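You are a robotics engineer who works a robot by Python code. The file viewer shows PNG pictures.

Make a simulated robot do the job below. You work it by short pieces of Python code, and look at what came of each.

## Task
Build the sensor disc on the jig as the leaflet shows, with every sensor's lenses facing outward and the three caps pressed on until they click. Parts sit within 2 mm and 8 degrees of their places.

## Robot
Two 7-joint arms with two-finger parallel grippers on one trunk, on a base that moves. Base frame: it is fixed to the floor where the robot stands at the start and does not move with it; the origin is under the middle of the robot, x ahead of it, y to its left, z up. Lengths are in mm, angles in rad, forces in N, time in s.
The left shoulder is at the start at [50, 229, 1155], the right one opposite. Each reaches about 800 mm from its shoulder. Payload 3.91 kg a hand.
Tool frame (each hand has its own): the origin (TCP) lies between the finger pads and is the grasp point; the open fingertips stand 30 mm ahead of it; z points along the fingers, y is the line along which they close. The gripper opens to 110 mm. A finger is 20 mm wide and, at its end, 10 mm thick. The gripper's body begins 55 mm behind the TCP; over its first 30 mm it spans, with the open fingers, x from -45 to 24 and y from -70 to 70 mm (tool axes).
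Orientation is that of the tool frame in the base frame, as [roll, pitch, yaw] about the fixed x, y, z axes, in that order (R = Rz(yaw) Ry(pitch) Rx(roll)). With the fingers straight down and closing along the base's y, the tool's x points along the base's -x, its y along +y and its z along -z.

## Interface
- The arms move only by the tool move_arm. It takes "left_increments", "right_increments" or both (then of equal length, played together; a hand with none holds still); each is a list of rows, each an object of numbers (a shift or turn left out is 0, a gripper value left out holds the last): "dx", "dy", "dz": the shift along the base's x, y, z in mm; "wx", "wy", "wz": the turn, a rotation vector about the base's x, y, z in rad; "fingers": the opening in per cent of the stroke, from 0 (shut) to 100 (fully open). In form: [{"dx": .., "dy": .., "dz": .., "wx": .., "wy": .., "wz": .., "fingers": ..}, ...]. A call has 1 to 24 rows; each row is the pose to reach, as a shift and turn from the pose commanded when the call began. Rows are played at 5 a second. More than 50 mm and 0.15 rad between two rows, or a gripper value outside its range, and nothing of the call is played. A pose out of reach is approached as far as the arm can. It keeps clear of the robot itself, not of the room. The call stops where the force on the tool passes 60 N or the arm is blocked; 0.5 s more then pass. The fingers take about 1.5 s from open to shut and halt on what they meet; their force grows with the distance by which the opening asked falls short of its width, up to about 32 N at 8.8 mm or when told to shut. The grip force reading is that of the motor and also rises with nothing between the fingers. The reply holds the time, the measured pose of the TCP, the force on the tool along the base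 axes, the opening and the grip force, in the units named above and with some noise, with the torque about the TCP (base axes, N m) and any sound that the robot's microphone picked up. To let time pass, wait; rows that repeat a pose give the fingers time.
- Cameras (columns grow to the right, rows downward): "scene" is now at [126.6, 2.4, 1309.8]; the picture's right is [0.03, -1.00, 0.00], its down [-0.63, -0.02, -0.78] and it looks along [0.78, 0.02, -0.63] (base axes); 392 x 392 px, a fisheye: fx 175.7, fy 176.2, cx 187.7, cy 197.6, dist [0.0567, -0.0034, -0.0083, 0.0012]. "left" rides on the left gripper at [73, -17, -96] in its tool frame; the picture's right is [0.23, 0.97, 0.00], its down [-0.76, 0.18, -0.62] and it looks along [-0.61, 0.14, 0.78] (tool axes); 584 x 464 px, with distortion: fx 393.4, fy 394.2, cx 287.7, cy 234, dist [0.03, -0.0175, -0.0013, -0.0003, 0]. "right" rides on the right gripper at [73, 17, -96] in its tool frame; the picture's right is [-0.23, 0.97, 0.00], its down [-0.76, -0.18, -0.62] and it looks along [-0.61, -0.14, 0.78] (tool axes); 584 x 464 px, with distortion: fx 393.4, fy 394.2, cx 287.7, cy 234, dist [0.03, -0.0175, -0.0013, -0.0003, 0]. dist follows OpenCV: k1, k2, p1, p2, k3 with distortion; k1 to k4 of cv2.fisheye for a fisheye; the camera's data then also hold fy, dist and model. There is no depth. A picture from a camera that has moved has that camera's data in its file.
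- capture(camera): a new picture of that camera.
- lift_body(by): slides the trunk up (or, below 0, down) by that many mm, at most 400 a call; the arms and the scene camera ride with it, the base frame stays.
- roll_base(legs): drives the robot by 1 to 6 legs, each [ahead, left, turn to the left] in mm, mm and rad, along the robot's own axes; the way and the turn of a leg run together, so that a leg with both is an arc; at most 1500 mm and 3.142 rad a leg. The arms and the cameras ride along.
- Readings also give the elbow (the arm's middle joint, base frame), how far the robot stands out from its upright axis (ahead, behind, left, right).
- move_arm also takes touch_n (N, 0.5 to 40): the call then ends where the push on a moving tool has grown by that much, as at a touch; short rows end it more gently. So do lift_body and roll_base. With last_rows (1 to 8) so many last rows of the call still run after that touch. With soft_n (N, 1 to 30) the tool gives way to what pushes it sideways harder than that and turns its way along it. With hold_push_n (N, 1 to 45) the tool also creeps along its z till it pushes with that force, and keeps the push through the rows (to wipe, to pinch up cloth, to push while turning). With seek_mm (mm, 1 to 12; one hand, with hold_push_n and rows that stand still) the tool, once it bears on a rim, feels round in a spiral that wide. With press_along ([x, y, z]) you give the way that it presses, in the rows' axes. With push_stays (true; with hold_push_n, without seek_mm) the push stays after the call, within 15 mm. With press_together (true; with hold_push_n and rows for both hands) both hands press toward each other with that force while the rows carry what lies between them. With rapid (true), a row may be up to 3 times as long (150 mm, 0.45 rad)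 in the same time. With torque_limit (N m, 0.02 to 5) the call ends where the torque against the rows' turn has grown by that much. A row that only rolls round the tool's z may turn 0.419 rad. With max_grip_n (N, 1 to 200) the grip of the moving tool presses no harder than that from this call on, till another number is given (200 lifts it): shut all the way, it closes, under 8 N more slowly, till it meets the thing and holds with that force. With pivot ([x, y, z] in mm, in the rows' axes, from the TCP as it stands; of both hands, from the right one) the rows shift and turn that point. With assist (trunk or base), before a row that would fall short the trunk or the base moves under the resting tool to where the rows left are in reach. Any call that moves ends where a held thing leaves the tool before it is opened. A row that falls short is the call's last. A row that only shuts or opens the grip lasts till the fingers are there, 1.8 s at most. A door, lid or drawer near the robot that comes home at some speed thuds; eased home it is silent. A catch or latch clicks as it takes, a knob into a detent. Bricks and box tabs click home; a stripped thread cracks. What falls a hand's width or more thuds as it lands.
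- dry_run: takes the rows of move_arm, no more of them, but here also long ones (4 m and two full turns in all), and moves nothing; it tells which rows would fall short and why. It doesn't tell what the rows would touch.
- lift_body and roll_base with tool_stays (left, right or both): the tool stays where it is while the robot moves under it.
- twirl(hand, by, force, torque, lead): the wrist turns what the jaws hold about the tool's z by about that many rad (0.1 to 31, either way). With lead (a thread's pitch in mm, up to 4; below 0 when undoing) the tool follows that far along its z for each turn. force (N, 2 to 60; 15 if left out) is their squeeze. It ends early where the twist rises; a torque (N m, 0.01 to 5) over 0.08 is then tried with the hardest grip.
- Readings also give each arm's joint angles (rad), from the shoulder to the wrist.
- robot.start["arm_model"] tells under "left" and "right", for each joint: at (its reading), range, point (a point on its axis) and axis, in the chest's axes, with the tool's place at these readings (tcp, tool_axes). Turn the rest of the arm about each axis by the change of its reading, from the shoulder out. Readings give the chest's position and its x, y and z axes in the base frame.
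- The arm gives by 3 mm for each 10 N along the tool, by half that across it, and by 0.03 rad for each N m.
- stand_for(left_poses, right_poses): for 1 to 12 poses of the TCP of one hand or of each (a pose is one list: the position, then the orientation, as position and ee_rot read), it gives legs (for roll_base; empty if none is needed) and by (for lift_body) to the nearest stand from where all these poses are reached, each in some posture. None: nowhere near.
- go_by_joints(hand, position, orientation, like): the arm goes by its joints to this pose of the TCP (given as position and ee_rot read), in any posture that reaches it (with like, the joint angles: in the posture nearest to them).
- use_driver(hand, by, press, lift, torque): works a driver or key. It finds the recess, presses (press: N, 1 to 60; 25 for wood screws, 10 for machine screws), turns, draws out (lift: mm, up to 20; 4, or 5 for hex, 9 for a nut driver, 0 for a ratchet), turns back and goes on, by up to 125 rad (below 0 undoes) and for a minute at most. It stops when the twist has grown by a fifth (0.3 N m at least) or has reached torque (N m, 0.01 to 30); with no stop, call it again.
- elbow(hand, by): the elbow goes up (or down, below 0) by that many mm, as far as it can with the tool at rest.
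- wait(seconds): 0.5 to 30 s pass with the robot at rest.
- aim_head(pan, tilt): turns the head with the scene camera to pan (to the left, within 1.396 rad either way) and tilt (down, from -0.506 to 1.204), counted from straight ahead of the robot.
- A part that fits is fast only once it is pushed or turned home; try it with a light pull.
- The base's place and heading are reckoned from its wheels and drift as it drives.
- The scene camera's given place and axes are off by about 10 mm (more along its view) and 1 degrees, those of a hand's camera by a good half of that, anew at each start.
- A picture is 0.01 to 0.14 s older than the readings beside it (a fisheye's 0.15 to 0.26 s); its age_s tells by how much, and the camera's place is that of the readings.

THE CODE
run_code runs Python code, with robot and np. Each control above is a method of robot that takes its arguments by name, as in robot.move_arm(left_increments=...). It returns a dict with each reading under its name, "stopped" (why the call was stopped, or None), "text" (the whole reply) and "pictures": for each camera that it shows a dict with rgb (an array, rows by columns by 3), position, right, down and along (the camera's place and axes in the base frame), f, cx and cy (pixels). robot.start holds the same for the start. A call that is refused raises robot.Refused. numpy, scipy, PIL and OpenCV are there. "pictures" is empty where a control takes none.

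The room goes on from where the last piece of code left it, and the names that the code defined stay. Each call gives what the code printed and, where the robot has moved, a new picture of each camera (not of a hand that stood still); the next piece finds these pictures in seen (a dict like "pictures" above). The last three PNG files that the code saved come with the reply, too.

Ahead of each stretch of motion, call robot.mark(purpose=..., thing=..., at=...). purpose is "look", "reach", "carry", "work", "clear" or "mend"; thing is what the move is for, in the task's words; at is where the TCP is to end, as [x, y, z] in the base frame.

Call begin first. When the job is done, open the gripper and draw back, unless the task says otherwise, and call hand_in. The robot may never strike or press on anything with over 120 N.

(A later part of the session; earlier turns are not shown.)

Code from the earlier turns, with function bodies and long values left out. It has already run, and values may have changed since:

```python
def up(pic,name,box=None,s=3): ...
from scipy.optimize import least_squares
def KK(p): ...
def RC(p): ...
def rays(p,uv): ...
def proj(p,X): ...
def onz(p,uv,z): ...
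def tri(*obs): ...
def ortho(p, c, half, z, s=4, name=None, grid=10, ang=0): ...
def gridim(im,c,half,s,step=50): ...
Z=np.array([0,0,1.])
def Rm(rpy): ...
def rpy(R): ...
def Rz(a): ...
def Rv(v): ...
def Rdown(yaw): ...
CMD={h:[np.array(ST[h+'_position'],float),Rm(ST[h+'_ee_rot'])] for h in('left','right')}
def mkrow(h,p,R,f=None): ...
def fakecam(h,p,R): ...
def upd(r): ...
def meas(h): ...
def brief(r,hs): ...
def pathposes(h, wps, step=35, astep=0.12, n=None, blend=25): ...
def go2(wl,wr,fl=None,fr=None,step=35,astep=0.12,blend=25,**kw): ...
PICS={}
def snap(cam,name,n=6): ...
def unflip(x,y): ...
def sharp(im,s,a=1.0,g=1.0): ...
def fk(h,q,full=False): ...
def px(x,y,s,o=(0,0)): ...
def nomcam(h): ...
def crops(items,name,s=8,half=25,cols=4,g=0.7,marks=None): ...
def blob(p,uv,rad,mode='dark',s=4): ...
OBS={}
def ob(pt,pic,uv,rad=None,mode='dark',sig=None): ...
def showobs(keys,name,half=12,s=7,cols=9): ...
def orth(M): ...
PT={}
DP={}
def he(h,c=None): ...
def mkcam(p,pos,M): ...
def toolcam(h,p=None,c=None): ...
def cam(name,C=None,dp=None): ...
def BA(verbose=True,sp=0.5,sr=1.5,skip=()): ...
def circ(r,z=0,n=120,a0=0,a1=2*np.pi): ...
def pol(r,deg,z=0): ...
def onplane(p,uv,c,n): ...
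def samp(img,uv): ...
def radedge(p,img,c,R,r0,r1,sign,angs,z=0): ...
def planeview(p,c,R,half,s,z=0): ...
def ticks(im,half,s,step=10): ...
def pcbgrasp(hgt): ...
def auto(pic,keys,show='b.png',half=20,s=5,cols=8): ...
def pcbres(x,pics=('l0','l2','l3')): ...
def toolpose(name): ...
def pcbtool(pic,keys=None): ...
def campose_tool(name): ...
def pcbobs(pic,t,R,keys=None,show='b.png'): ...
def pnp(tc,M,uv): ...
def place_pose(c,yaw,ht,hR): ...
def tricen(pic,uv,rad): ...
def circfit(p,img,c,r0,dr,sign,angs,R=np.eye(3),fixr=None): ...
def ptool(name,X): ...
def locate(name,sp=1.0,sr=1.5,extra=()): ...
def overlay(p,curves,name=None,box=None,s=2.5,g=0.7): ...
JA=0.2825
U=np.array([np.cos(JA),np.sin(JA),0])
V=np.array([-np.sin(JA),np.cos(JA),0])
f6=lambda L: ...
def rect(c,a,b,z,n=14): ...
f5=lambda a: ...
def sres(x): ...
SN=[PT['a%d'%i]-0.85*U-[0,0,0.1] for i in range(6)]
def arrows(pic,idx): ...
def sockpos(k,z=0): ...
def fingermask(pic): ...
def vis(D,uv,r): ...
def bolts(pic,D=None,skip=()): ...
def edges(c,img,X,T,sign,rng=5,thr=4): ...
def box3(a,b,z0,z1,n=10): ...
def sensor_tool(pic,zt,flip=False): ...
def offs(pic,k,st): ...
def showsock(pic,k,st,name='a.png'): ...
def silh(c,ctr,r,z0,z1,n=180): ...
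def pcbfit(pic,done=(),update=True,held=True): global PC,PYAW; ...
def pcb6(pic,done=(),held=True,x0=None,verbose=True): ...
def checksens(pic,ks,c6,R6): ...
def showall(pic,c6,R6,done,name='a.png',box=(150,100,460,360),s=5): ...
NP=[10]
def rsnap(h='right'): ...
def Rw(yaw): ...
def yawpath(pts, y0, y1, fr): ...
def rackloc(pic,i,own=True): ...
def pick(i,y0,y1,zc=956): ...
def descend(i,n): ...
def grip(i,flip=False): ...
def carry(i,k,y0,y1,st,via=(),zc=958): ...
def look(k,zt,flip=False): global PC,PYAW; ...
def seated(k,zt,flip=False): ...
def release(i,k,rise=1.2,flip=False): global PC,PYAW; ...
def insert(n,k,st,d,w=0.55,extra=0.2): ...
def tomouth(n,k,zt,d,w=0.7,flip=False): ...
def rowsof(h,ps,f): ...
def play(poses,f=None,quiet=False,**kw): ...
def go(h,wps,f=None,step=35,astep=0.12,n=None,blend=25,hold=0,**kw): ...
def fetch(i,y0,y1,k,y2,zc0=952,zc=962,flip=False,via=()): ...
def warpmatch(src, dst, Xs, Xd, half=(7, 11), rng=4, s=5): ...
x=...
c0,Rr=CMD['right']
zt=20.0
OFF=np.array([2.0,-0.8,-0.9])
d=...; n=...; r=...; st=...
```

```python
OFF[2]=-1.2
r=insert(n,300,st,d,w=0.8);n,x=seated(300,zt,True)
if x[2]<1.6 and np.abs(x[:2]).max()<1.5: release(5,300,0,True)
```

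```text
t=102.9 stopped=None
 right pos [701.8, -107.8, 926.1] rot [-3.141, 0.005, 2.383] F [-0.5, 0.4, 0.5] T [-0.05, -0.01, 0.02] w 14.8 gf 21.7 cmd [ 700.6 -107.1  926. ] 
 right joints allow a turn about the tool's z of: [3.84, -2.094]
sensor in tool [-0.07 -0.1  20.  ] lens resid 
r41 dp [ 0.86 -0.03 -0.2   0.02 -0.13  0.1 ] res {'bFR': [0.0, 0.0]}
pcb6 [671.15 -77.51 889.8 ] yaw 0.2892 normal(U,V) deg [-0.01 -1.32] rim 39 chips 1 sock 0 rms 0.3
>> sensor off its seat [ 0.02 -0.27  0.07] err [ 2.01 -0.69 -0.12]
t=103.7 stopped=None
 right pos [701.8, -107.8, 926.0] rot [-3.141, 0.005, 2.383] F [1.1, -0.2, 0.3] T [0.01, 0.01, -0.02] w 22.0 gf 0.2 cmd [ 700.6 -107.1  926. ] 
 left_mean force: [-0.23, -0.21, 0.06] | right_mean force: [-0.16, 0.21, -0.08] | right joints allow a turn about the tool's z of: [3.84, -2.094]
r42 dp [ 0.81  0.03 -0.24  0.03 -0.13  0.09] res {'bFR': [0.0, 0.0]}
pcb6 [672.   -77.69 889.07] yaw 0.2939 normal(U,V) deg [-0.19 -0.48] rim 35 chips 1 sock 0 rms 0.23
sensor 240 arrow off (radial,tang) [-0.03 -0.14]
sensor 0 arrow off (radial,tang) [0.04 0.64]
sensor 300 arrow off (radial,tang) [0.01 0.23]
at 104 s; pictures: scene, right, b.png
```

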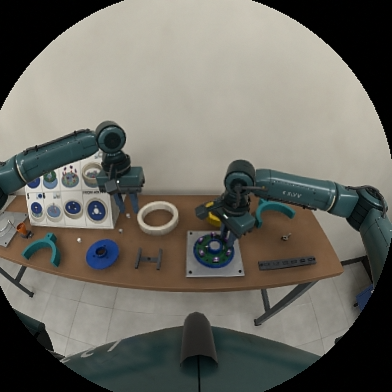

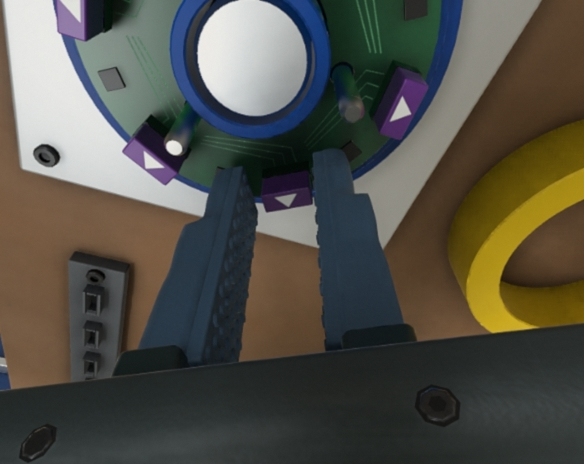

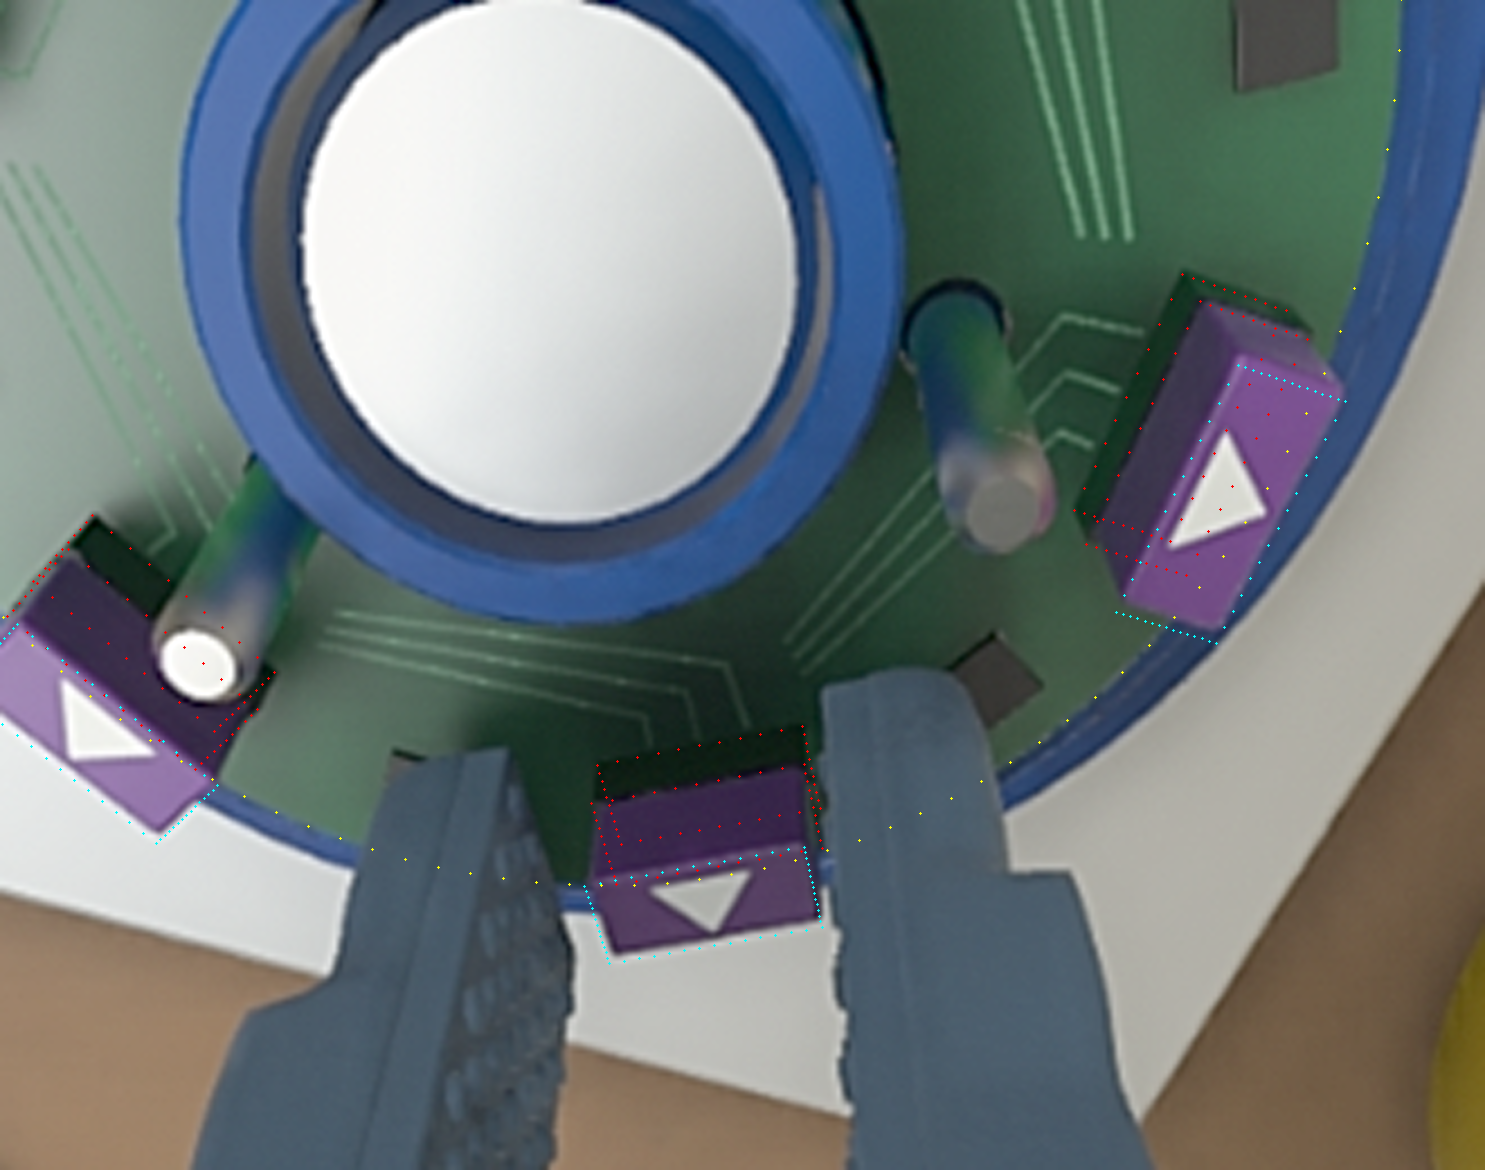

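```python
snap('left','l12')
ob('cap2','l12',(401.5,135),sig=.7);ob('spot','l12',(345,51));ob('leaf','l12',(437,157));ob('leaf','l11',px(1420,404,2.5));locate('l12');locate('l11')
def ringfit(pics,x0,fix=False):
    x=np.array(x0,float);ZT=858.6
    def curves(c,y):
        ctr=np.array([y[0],y[1],0]);o=circ(1,0,120);face=((c['position']-ctr-o*y[2])[:,:2]*o[:,:2]).sum(1)>0;fi=((c['position']-ctr-o*y[3])[:,:2]*o[:,:2]).sum(1)>0
        return np.vstack([ctr+o*y[2]+Z*np.where(face,ZT+y[5],y[4]-y[5])[:,None],ctr+o*y[3]+Z*np.where(fi,y[4]-y[5],ZT+y[5])[:,None]]),np.vstack([np.cross(Z,o)]*2)
    for it in range(4):
        E=[]
        for b in pics:
            c=cam(b);X,T=curves(c,x);im=c['rgb'][...,2].astype(float);e,n,ok=edges(c,im,X,T,0,7 if it<2 else 3,6);ok&=vis(fingermask(b),e,4);E.append((c,e,n,ok))
        s=least_squares(lambda y:np.r_[np.concatenate([((proj(c,curves(c,y)[0])-e)*n).sum(1)[ok] for c,e,n,ok in E]),(y[5]-0.7)/0.2],x,loss='cauchy',f_scale=0.7);x=s.x
    print(x,np.median(np.abs(s.fun)),[int(e[3].sum()) for e in E]);return x,curves
RG,cvf=ringfit(['l11','l12','l2','l3','l6'],[751,139,70,55.6,885,0.7])
overlay('l11',[cvf(cam('l11'),RG)[0]],'a.png',(200,60,450,290),5.5);overlay('l3',[cvf(cam('l3'),RG)[0]],'b.png',(340,220,584,400),6)
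```

```text
l12 dp [ 1.52 -0.48 -0.87 -0.38 -0.31 -0.3 ] res {'cap2': [-1.6, 0.4], 'spot': [1.0, 0.3], 'leaf': [-0.2, -0.9]}
l11 dp [-0.05 -0.38  0.93  0.22  0.12  0.27] res {'bBL': [-0.0, -0.0], 'spot': [-0.3, 0.3], 'cap2': [-0.3, 0.4], 'leaf': [3.0, -1.4]}
[752.59 135.97  70.83  55.7  889.24   2.01] 0.19801445341936888 [238, 171, 111, 59, 53]
at 104 s; pictures: a.png, b.png
```

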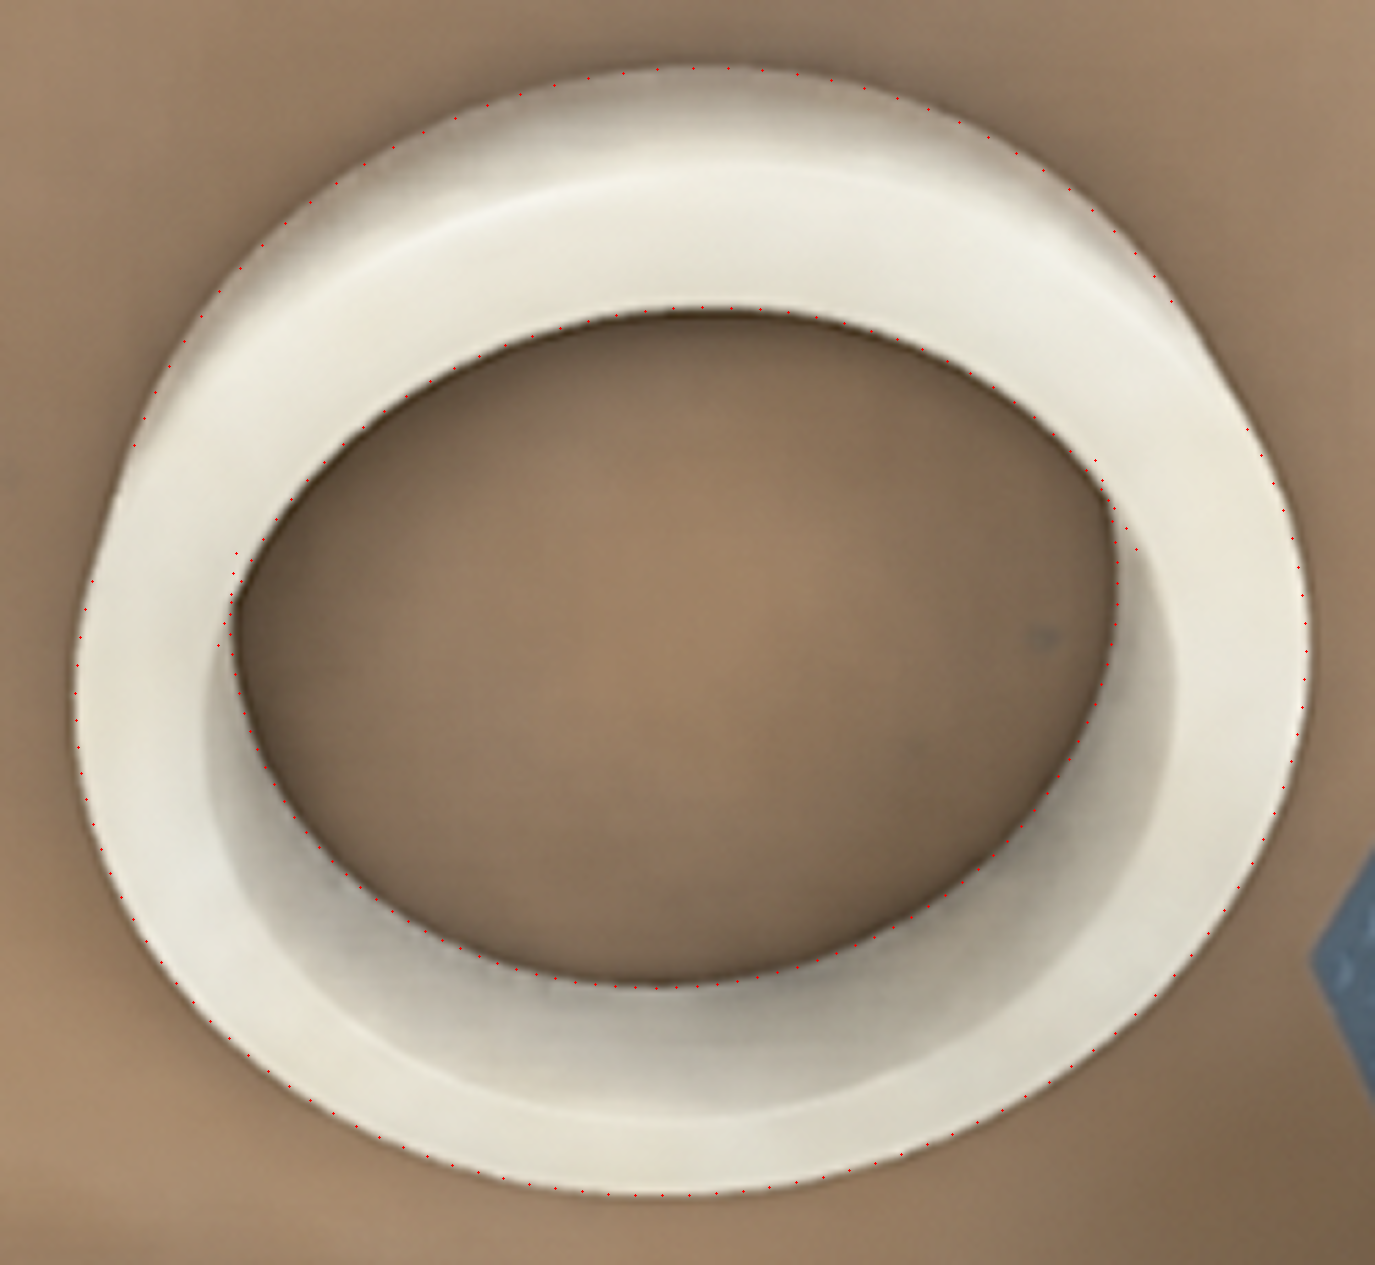

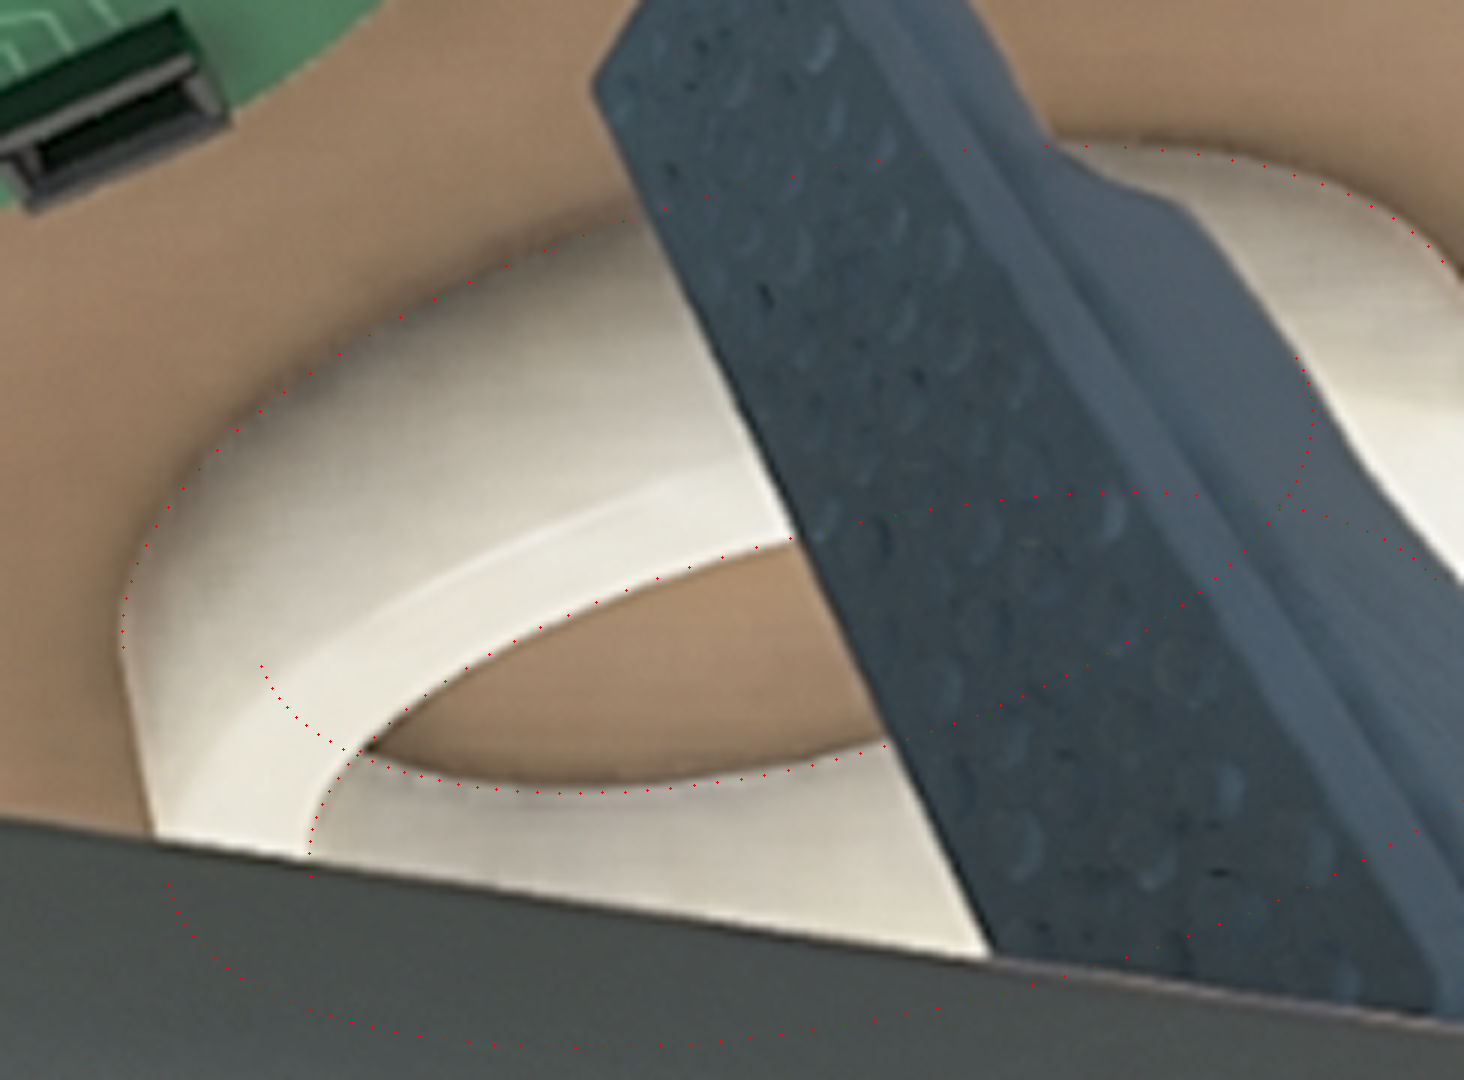

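```python
RC0=np.array([RG[0],RG[1],888.0]);gl=RC0-63.25*V+[0,0,15];Rl=Rdown(JA)
JC=np.array([672.72,-78.11,0])
c0,Rr=CMD['right'];park=JC-275*V-20*U+[0,0,1000]
robot.mark(purpose='reach',thing='white ring',at=gl.round(1).tolist())
r=go2([(gl+[0,0,55],Rl),(gl+[0,0,24],Rl)],[(c0+[0,0,40],Rr),(park,Rr)],step=24,blend=15)
n=rsnap('left');bolts(n);locate(n);print(toolpose(n)[0]-CMD['left'][0])
overlay(n,[cvf(cam(n),RG)[0]],'a.png')
s=snap('scene','s4',12);overlay('s4',[],'b.png',(180,220,255,285),14)
```

```text
t=107.4 stopped=None
 left pos [769.2, 75.0, 927.0] rot [-3.14, 0.001, -2.859] F [0.8, -0.3, -0.2] T [0.03, -0.01, 0.0] w 30.0 gf 0.0 cmd [770.2  75.2 927. ]
 right pos [732.9, -346.5, 999.8] rot [-3.141, 0.005, 2.383] F [0.5, 0.7, -0.2] T [-0.03, -0.02, -0.01] w 22.0 gf 0.0 cmd [ 730.2 -347.8 1000. ] 
 left joints allow a turn about the tool's z of: [3.84, -2.094] | right joints allow a turn about the tool's z of: [4.363, -1.571]
Traceback (most recent call last):
  File "code58", line 7, in <module>
    n=rsnap('left');bolts(n);locate(n);print(toolpose(n)[0]-CMD['left'][0])
                             ~~~~~~^^^
  File "code26", line 6, in locate
    s=least_squares(lambda x:np.r_[((proj(cam(name,None,x),Xs)-uv)/sg).ravel(),x/[sp,sp,sp,sr,sr,sr]],np.zeros(6),loss='soft_l1',f_scale=2);DP[name]=s.x
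  File "code26", line 6, in <lambda>
    s=least_squares(lambda x:np.r_[((proj(cam(name,None,x),Xs)-uv)/sg).ravel(),x/[sp,sp,sp,sr,sr,sr]],np.zeros(6),loss='soft_l1',f_scale=2);DP[name]=s.x
                                     ~~~~~~~~~~~~~~~~~~~~~~~~~^~~
ValueError: operands could not be broadcast together with shapes (0,2) (0,)
at 107 s; pictures: scene, right, left
```

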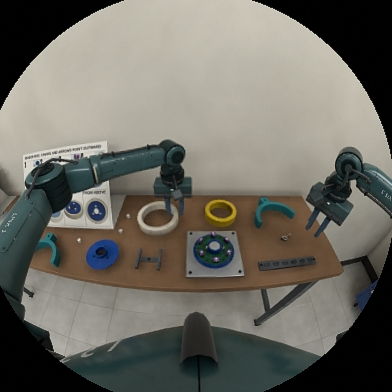

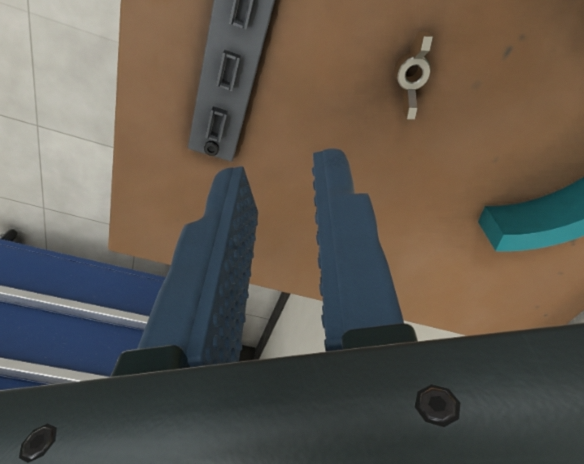

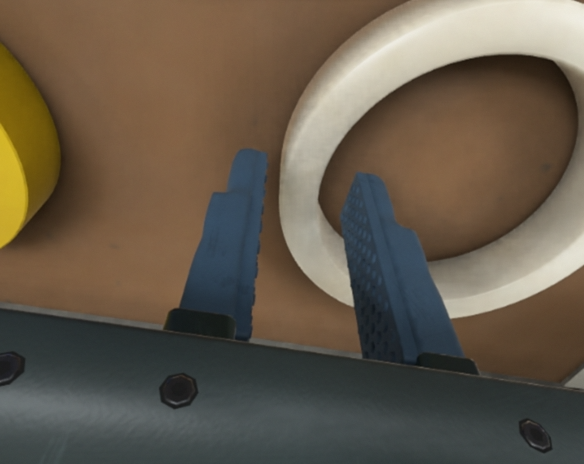

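```python
RO,RI,RHH=70.83,55.7,26.6
def ringtool(pic,x0,tilt=0.01,rng=6,chan=None,sel=None,show='a.png'):
    # x: centre of the upper silhouette circle in the tool frame, tilt x,y
    c=toolcam('left',PICS[pic]);x=np.array(x0,float);o=circ(1,0,180);D=fingermask(pic);im=c['rgb'].astype(float);im=im[...,2] if chan is None else chan(im)
    def curves(y):
        Q=Rv([y[3],y[4],0]);cp=(c['position']-x[:3])[:2];face=((cp-o[:,:2]*RO)*o[:,:2]).sum(1);fi=((cp-o[:,:2]*RI)*o[:,:2]).sum(1)
        M=np.vstack([o*RO+Z*np.where(face>0,RHH,0)[:,None],o*RI+Z*np.where(fi>0,0,RHH)[:,None]]);return y[:3]+M@Q.T,np.abs(np.r_[face,fi])>9,M[:,2]
    T=np.vstack([np.cross(Z,o)]*2)
    for it in range(4):
        X,good,zz=curves(x);e,n,ok=edges(c,im,X,T,0,rng if it<2 else 2.5,5);ok&=vis(D,e,4)&good
        if sel is not None: ok&=sel(e,zz)
        s=least_squares(lambda y:np.r_[((proj(c,curves(y)[0])-e)*n).sum(1)[ok],(y[3:]-np.array(x0)[3:])/tilt],x,loss='cauchy',f_scale=0.7);x=s.x
    print('ring in tool',x[:3],'tilt mrad',x[3:]*1000,'n',ok.sum(),'med',np.median(np.abs(s.fun)).round(2))
    if show: overlay(c,[curves(x)[0][ok],curves(x)[0][~ok]],show)
    return x
n='l%d'%(NP[0]+100);xr=ringtool(n,[0,63.25,39.8,0,0],0.001)
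s=snap('scene','s4',12);overlay('s4',[],'b.png',(180,220,255,285),14)
```

```text
ring in tool [-0.43 62.61 39.19] tilt mrad [-0.09  1.35] n 210 med 0.1
at 107 s; pictures: a.png, b.png
```

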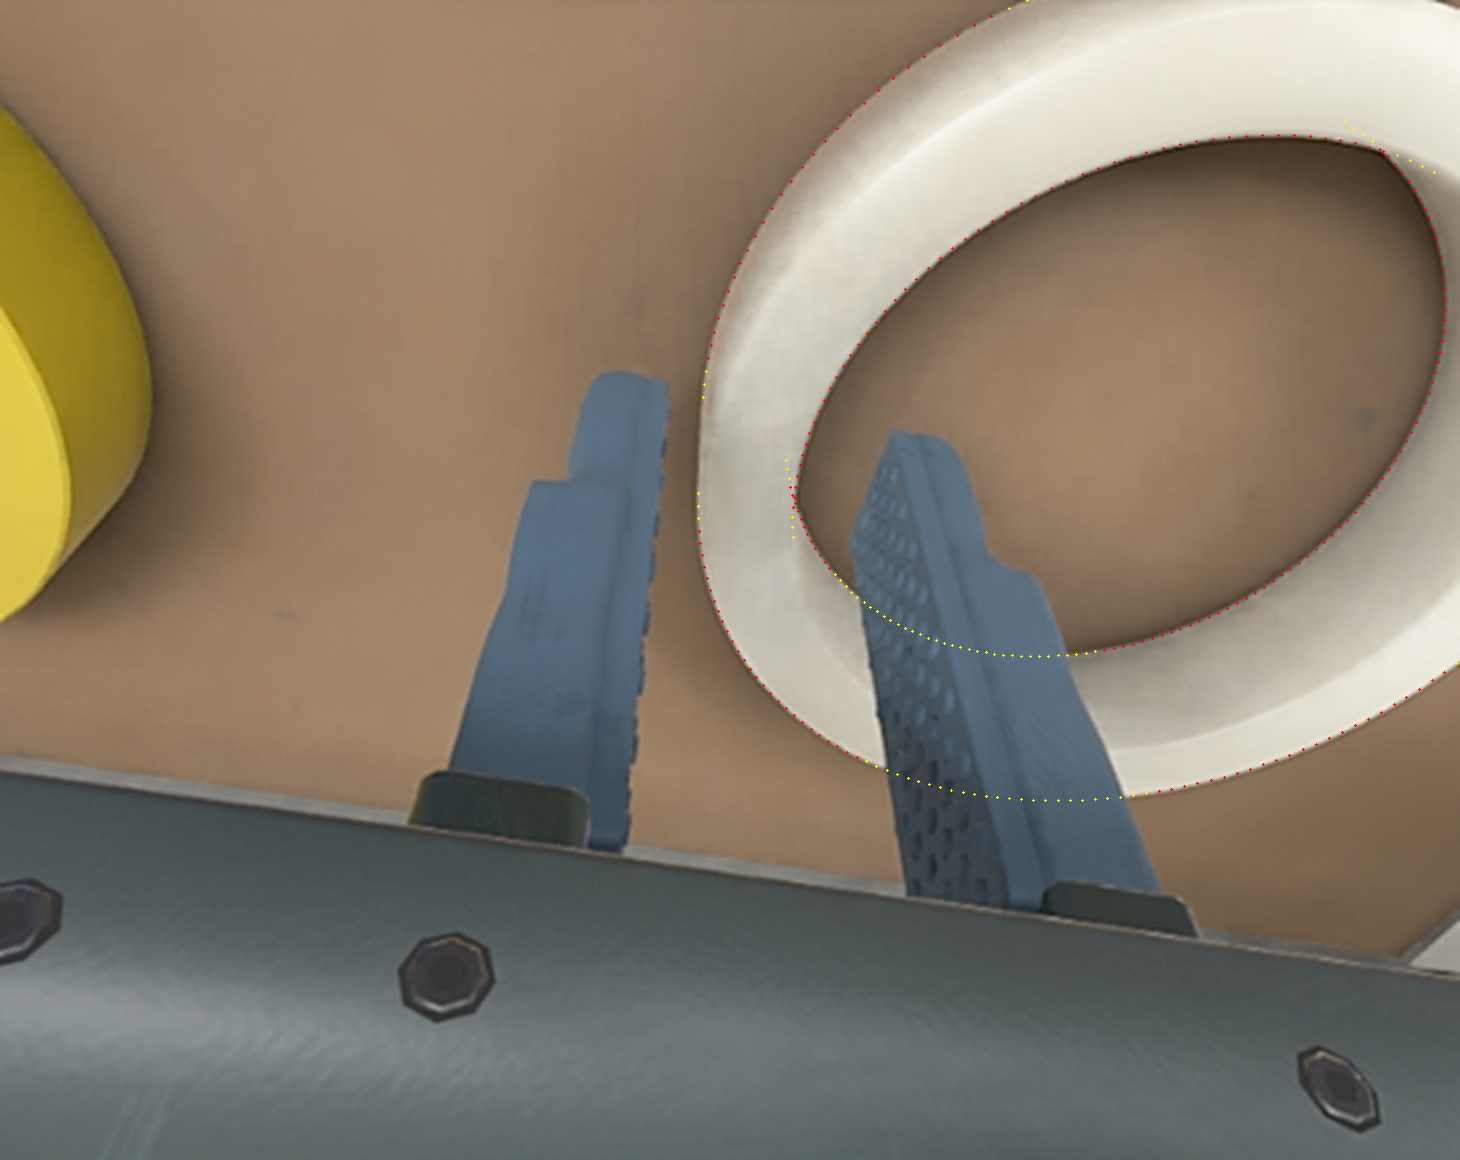

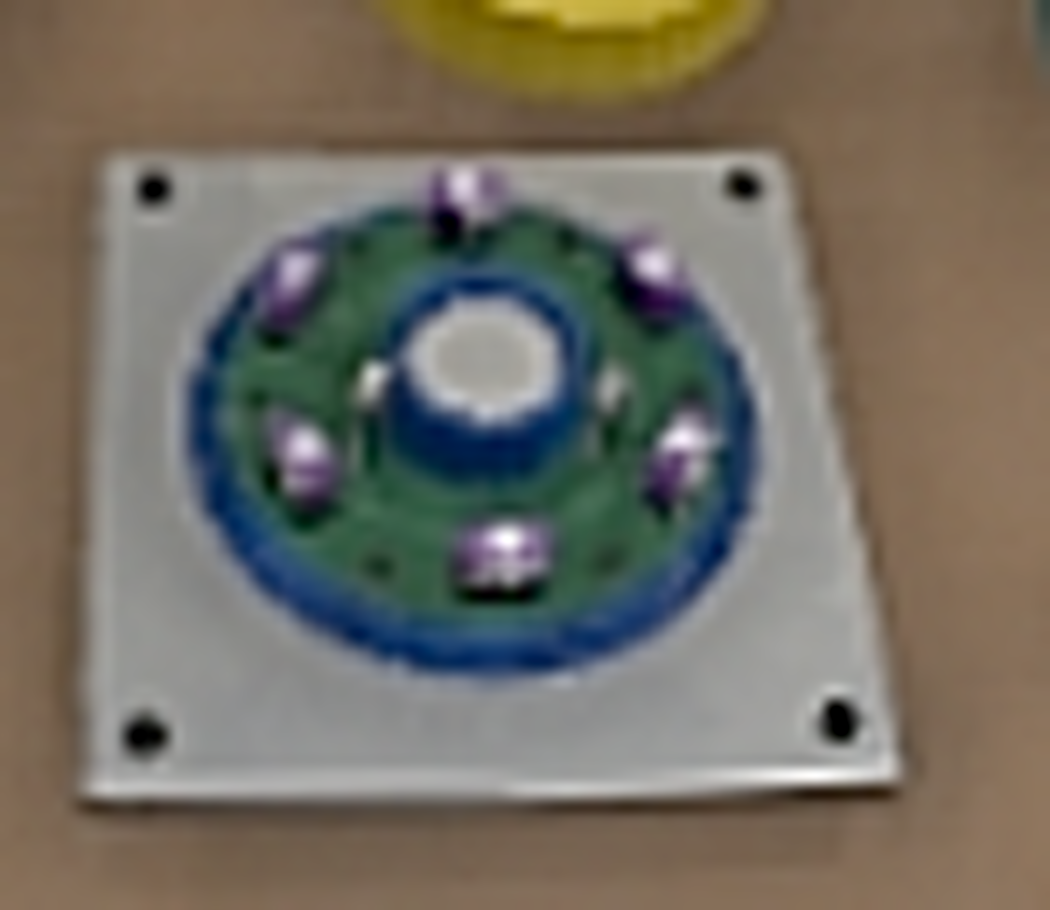

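```python
c0,Rl=CMD['left'];g=c0+Rl@np.array([xr[0],xr[1]-62.9,24])
r=go('left',[(g,Rl)],step=8,touch_n=6)
assert not r['stopped']
r=play({'left':[(g,Rl)]*2},{'left':0},max_grip_n=200)
n=rsnap('left');xr=ringtool(n,[0,62.9,15.2,0,0],0.003,show=None)
assert 12<r['left_grip_width']<18
tg=np.array([671.9,-77.8,922+28.6])-Rl@xr[:3];print(tg)
robot.mark(purpose='carry',thing='white ring',at=(tg-[0,0,40]).round(1).tolist())
r=go('left',[(np.r_[g[:2]+0.08*(tg-g)[:2],962],Rl),(np.r_[(g+tg)[:2]/2,980],Rl),(np.r_[(0.1*g+0.9*tg)[:2],976],Rl),(tg,Rl)],step=20,blend=25)
n=rsnap('left');xr=ringtool(n,xr,0.01)
```

```text
t=109.0 stopped=None
 left pos [770.7, 74.8, 901.4] rot [-3.14, 0.001, -2.859] F [0.2, -0.4, 0.0] T [-0.01, -0.02, 0.01] w 30.0 gf 0.1 cmd [770.7  75.1 903. ] 
 left joints allow a turn about the tool's z of: [3.84, -2.094]
t=109.8 stopped=None
 left pos [770.5, 75.1, 901.3] rot [3.141, 0.001, -2.857] F [-0.3, 1.1, 0.0] T [-0.02, -0.02, 0.01] w 14.8 gf 32.6 cmd [770.7  75.1 903. ] 
 left_mean force: [-0.69, 0.12, 0.14] | right_mean force: [0.27, -0.01, 0.29] | left joints allow a turn about the tool's z of: [3.84, -2.094]
ring in tool [-0.47 62.88 13.63] tilt mrad [0.8  0.74] n 126 med 0.19
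[ 688.98 -138.32  964.23]
t=113.7 stopped=None
 left pos [690.3, -139.0, 962.8] rot [-3.139, 0.001, -2.859] F [-0.2, -0.2, -2.0] T [-0.08, -0.03, -0.02] w 14.8 gf 31.4 cmd [ 689.  -138.3  964.2] 
 left joints allow a turn about the tool's z of: [4.363, -1.571]
ring in tool [-0.49 62.9  13.5 ] tilt mrad [2.48 0.4 ] n 116 med 0.2
at 114 s; pictures: scene, left, a.png
```

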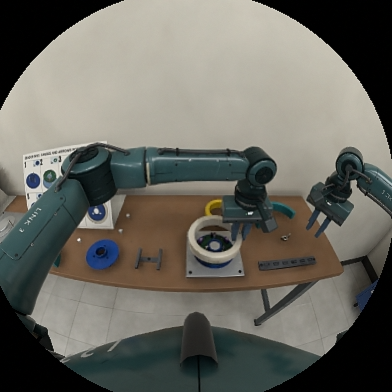

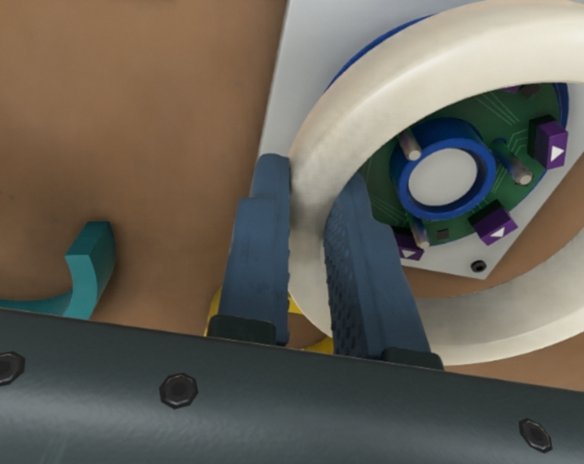

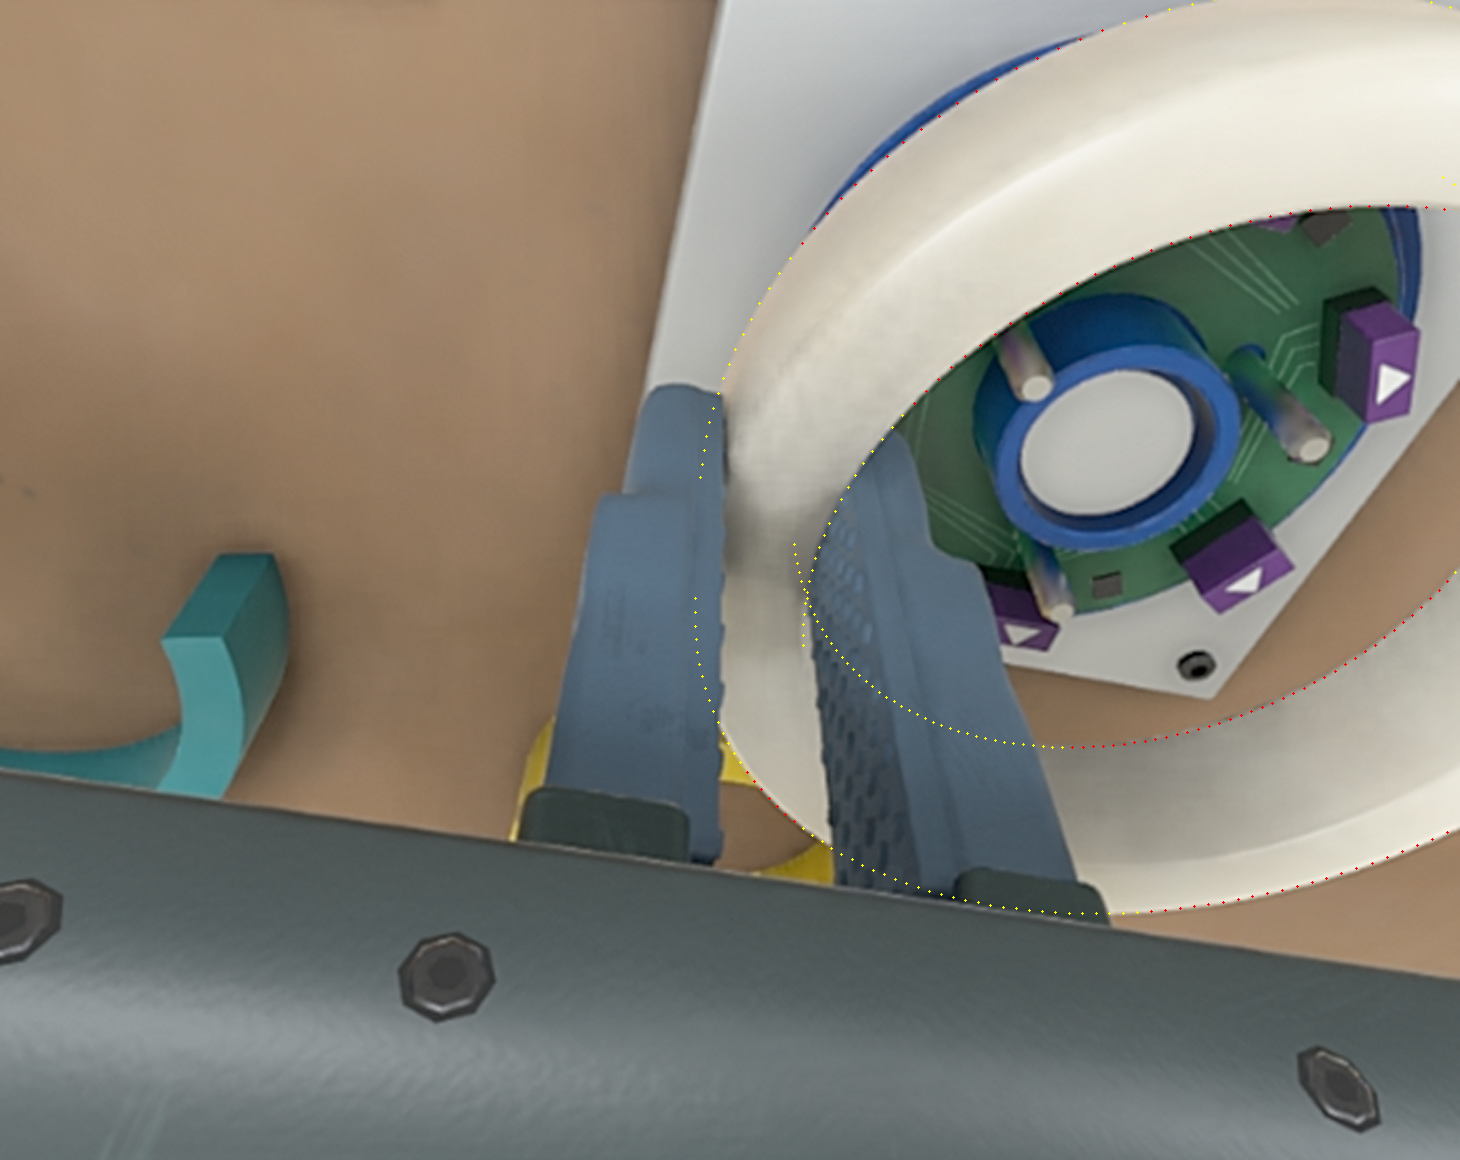

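```python
BASE=np.array([671.9,-77.8,0.288]);ZPIN=916.6
def pinpos(b=None):
    b=BASE if b is None else b;return np.array([[b[0],b[1],ZPIN]])+np.array([pol(27.15,np.degrees(b[2])+a) for a in(0,120,240)])
def postobs(pic,angs=range(0,360,6)):
    p=cam(pic);c,r_,e=circfit(p,p['rgb'][...,0].astype(float),PT['post'],14.3,2.5,-1,angs);print('post',c,round(r_,2),round(e,3));ob('post',pic,proj(p,c)[0],sig=.25)
def basefit(pic,uvs):
    global BASE
    ks=[a for a,b in OBS if b==pic and a in PT];Xs=np.array([PT[a] for a in ks]);uv=np.array([OBS[(a,pic)][0] for a in ks]);idx=[i for i in range(3) if uvs[i] is not None];pu=np.array([uvs[i] for i in idx])
    def res(x):
        c=cam(pic,None,x[:6]);return np.r_[((proj(c,Xs)-uv)/0.3).ravel(),((proj(c,pinpos(x[6:])[idx])-pu)/0.35).ravel(),x[:6]/[1,1,1,1.5,1.5,1.5],(x[6:]-BASE)/[1.5,1.5,0.03]]
    s=least_squares(res,np.r_[np.zeros(6),BASE]);DP[pic]=s.x[:6];BASE=s.x[6:];print('dp',s.x[:6],'base',BASE.round(3).tolist(),'res',s.fun[:-9].round(1))
bolts(n);postobs(n);basefit(n,[px(1060,612,2.5),px(1315,449,2.5),px(1038,387,2.5)])
t,R=toolpose(n);rc=t+R@(xr[:3]+Rv([xr[3],xr[4],0])@[0,0,28.6]);print('ring bottom centre',rc,'err',t-CMD['left'][0],R@Rv([xr[3],xr[4],0])@Z*1000)
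b0=np.r_[BASE[:2],0]
overlay(n,[b0+circ(59.5,881.5),b0+circ(55,885.5),b0+circ(20,905.5),np.vstack([q+circ(1.9,0,16) for q in pinpos()])],'a.png',(310,0,584,290),4.5)
```

```text
post [673.35 -79.49 903.78] 14.21 0.043
dp [-0.79  1.07  0.36  0.47 -0.36 -0.5 ] base [672.577, -76.802, 0.27] res [-0.4  0.3  0.5 -0.1  1.   0.3 -0.6  0.5 -0.3 -0.9]
ring bottom centre [672.56 -77.53 920.92] err [ 0.53  0.39 -1.08] [   2.35   -4.23 -999.99]
at 114 s; pictures: a.png
```

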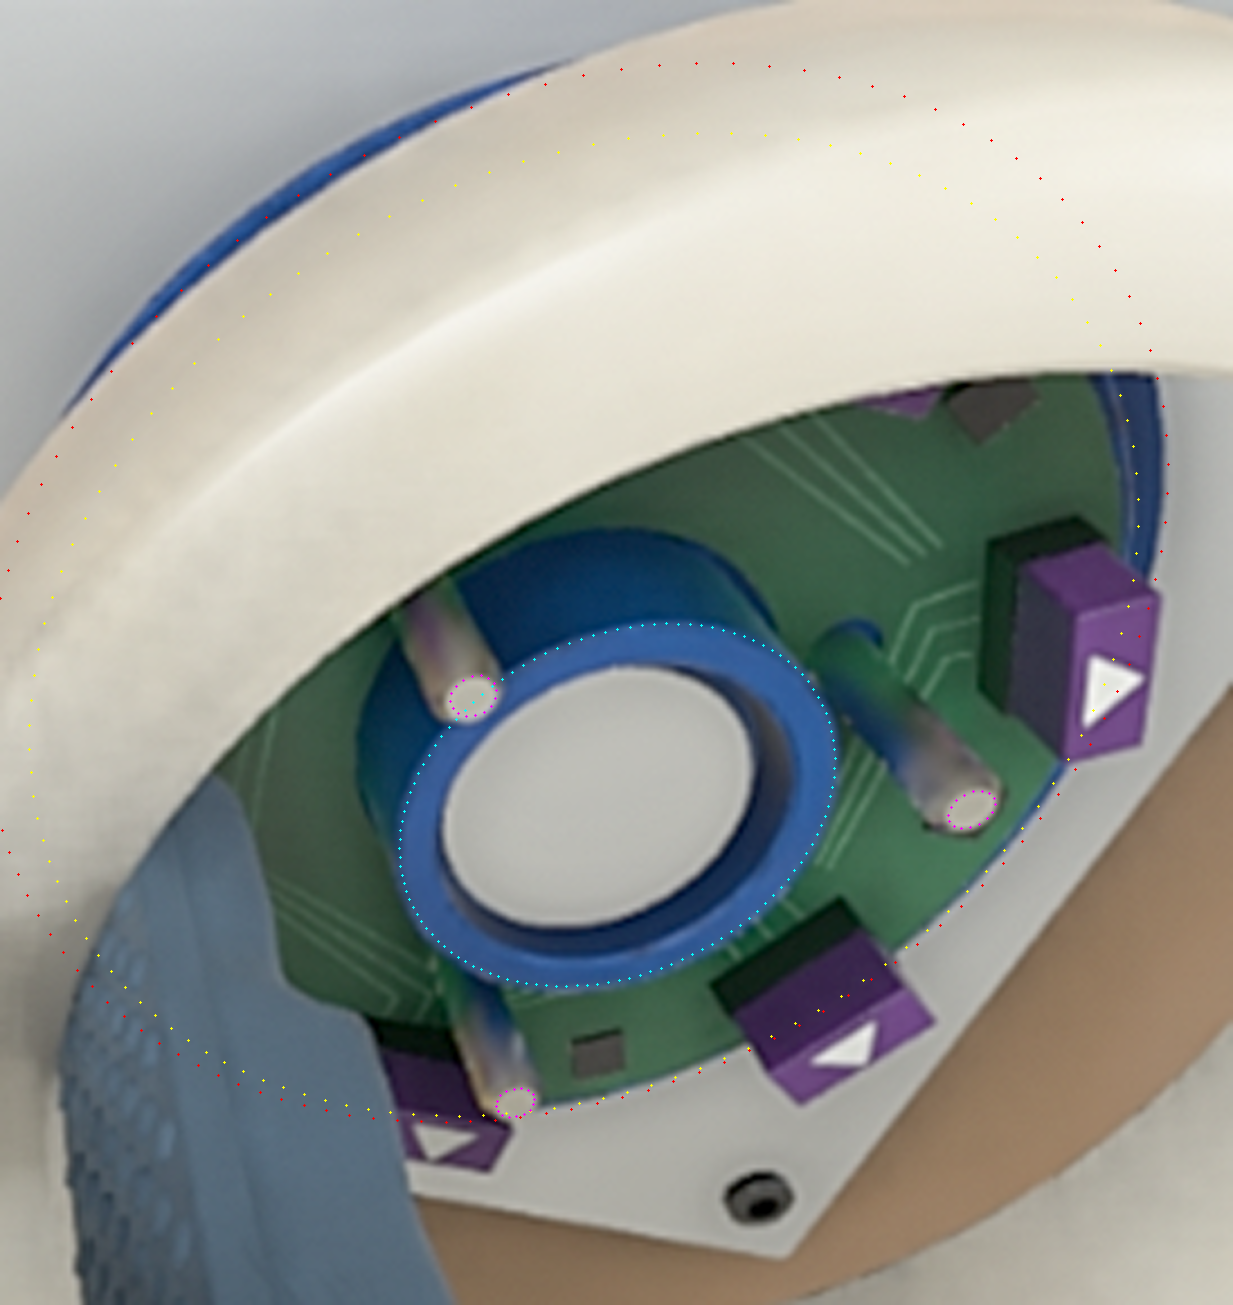

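```python
c0,Rl=CMD['left']
r=go('left',[(c0+[-0.2,0.3,889-rc[2]],Rl)],step=7,touch_n=5)
n=rsnap('left');xr2=ringtool(n,xr,0.01,show=None)
def pinobs(pic,which=(0,1,2)):
    c=cam(pic);out=[]
    for i,q in enumerate(pinpos()):
        if i not in which: out.append(None);continue
        uv=proj(c,q)[0];rad=1.8*393/((q-c['position'])@c['along']);out.append(blob(pic,uv,rad,'light'))
    return out
bolts(n);postobs(n);locate(n);print(proj(cam(n),pinpos()))
overlay(n,[b0+circ(59.5,881.5),b0+circ(55,885.5),b0+circ(20,905.5),np.vstack([q+circ(1.9,0,16) for q in pinpos()])],'a.png',(310,60,584,350),4.5)
```

```text
t=115.5 stopped=None
 left pos [689.7, -139.0, 930.6] rot [-3.139, 0.001, -2.859] F [0.7, -0.3, -2.0] T [-0.12, -0.02, -0.04] w 14.8 gf 31.5 cmd [ 688.8 -138.   932.3] 
 left joints allow a turn about the tool's z of: [4.363, -1.571]
ring in tool [-0.61 62.91 13.57] tilt mrad [ 2.08 -1.14] n 97 med 0.21
post [673.32 -77.82 903.78] 14.25 0.051
l146 dp [-0.53 -0.05 -0.25 -0.04  0.02  0.07] res {'post': [0.0, -0.0]}
[[447.52 301.17]
 [572.19 233.27]
 [441.47 205.4 ]]
at 116 s; pictures: scene, left, a.png
```

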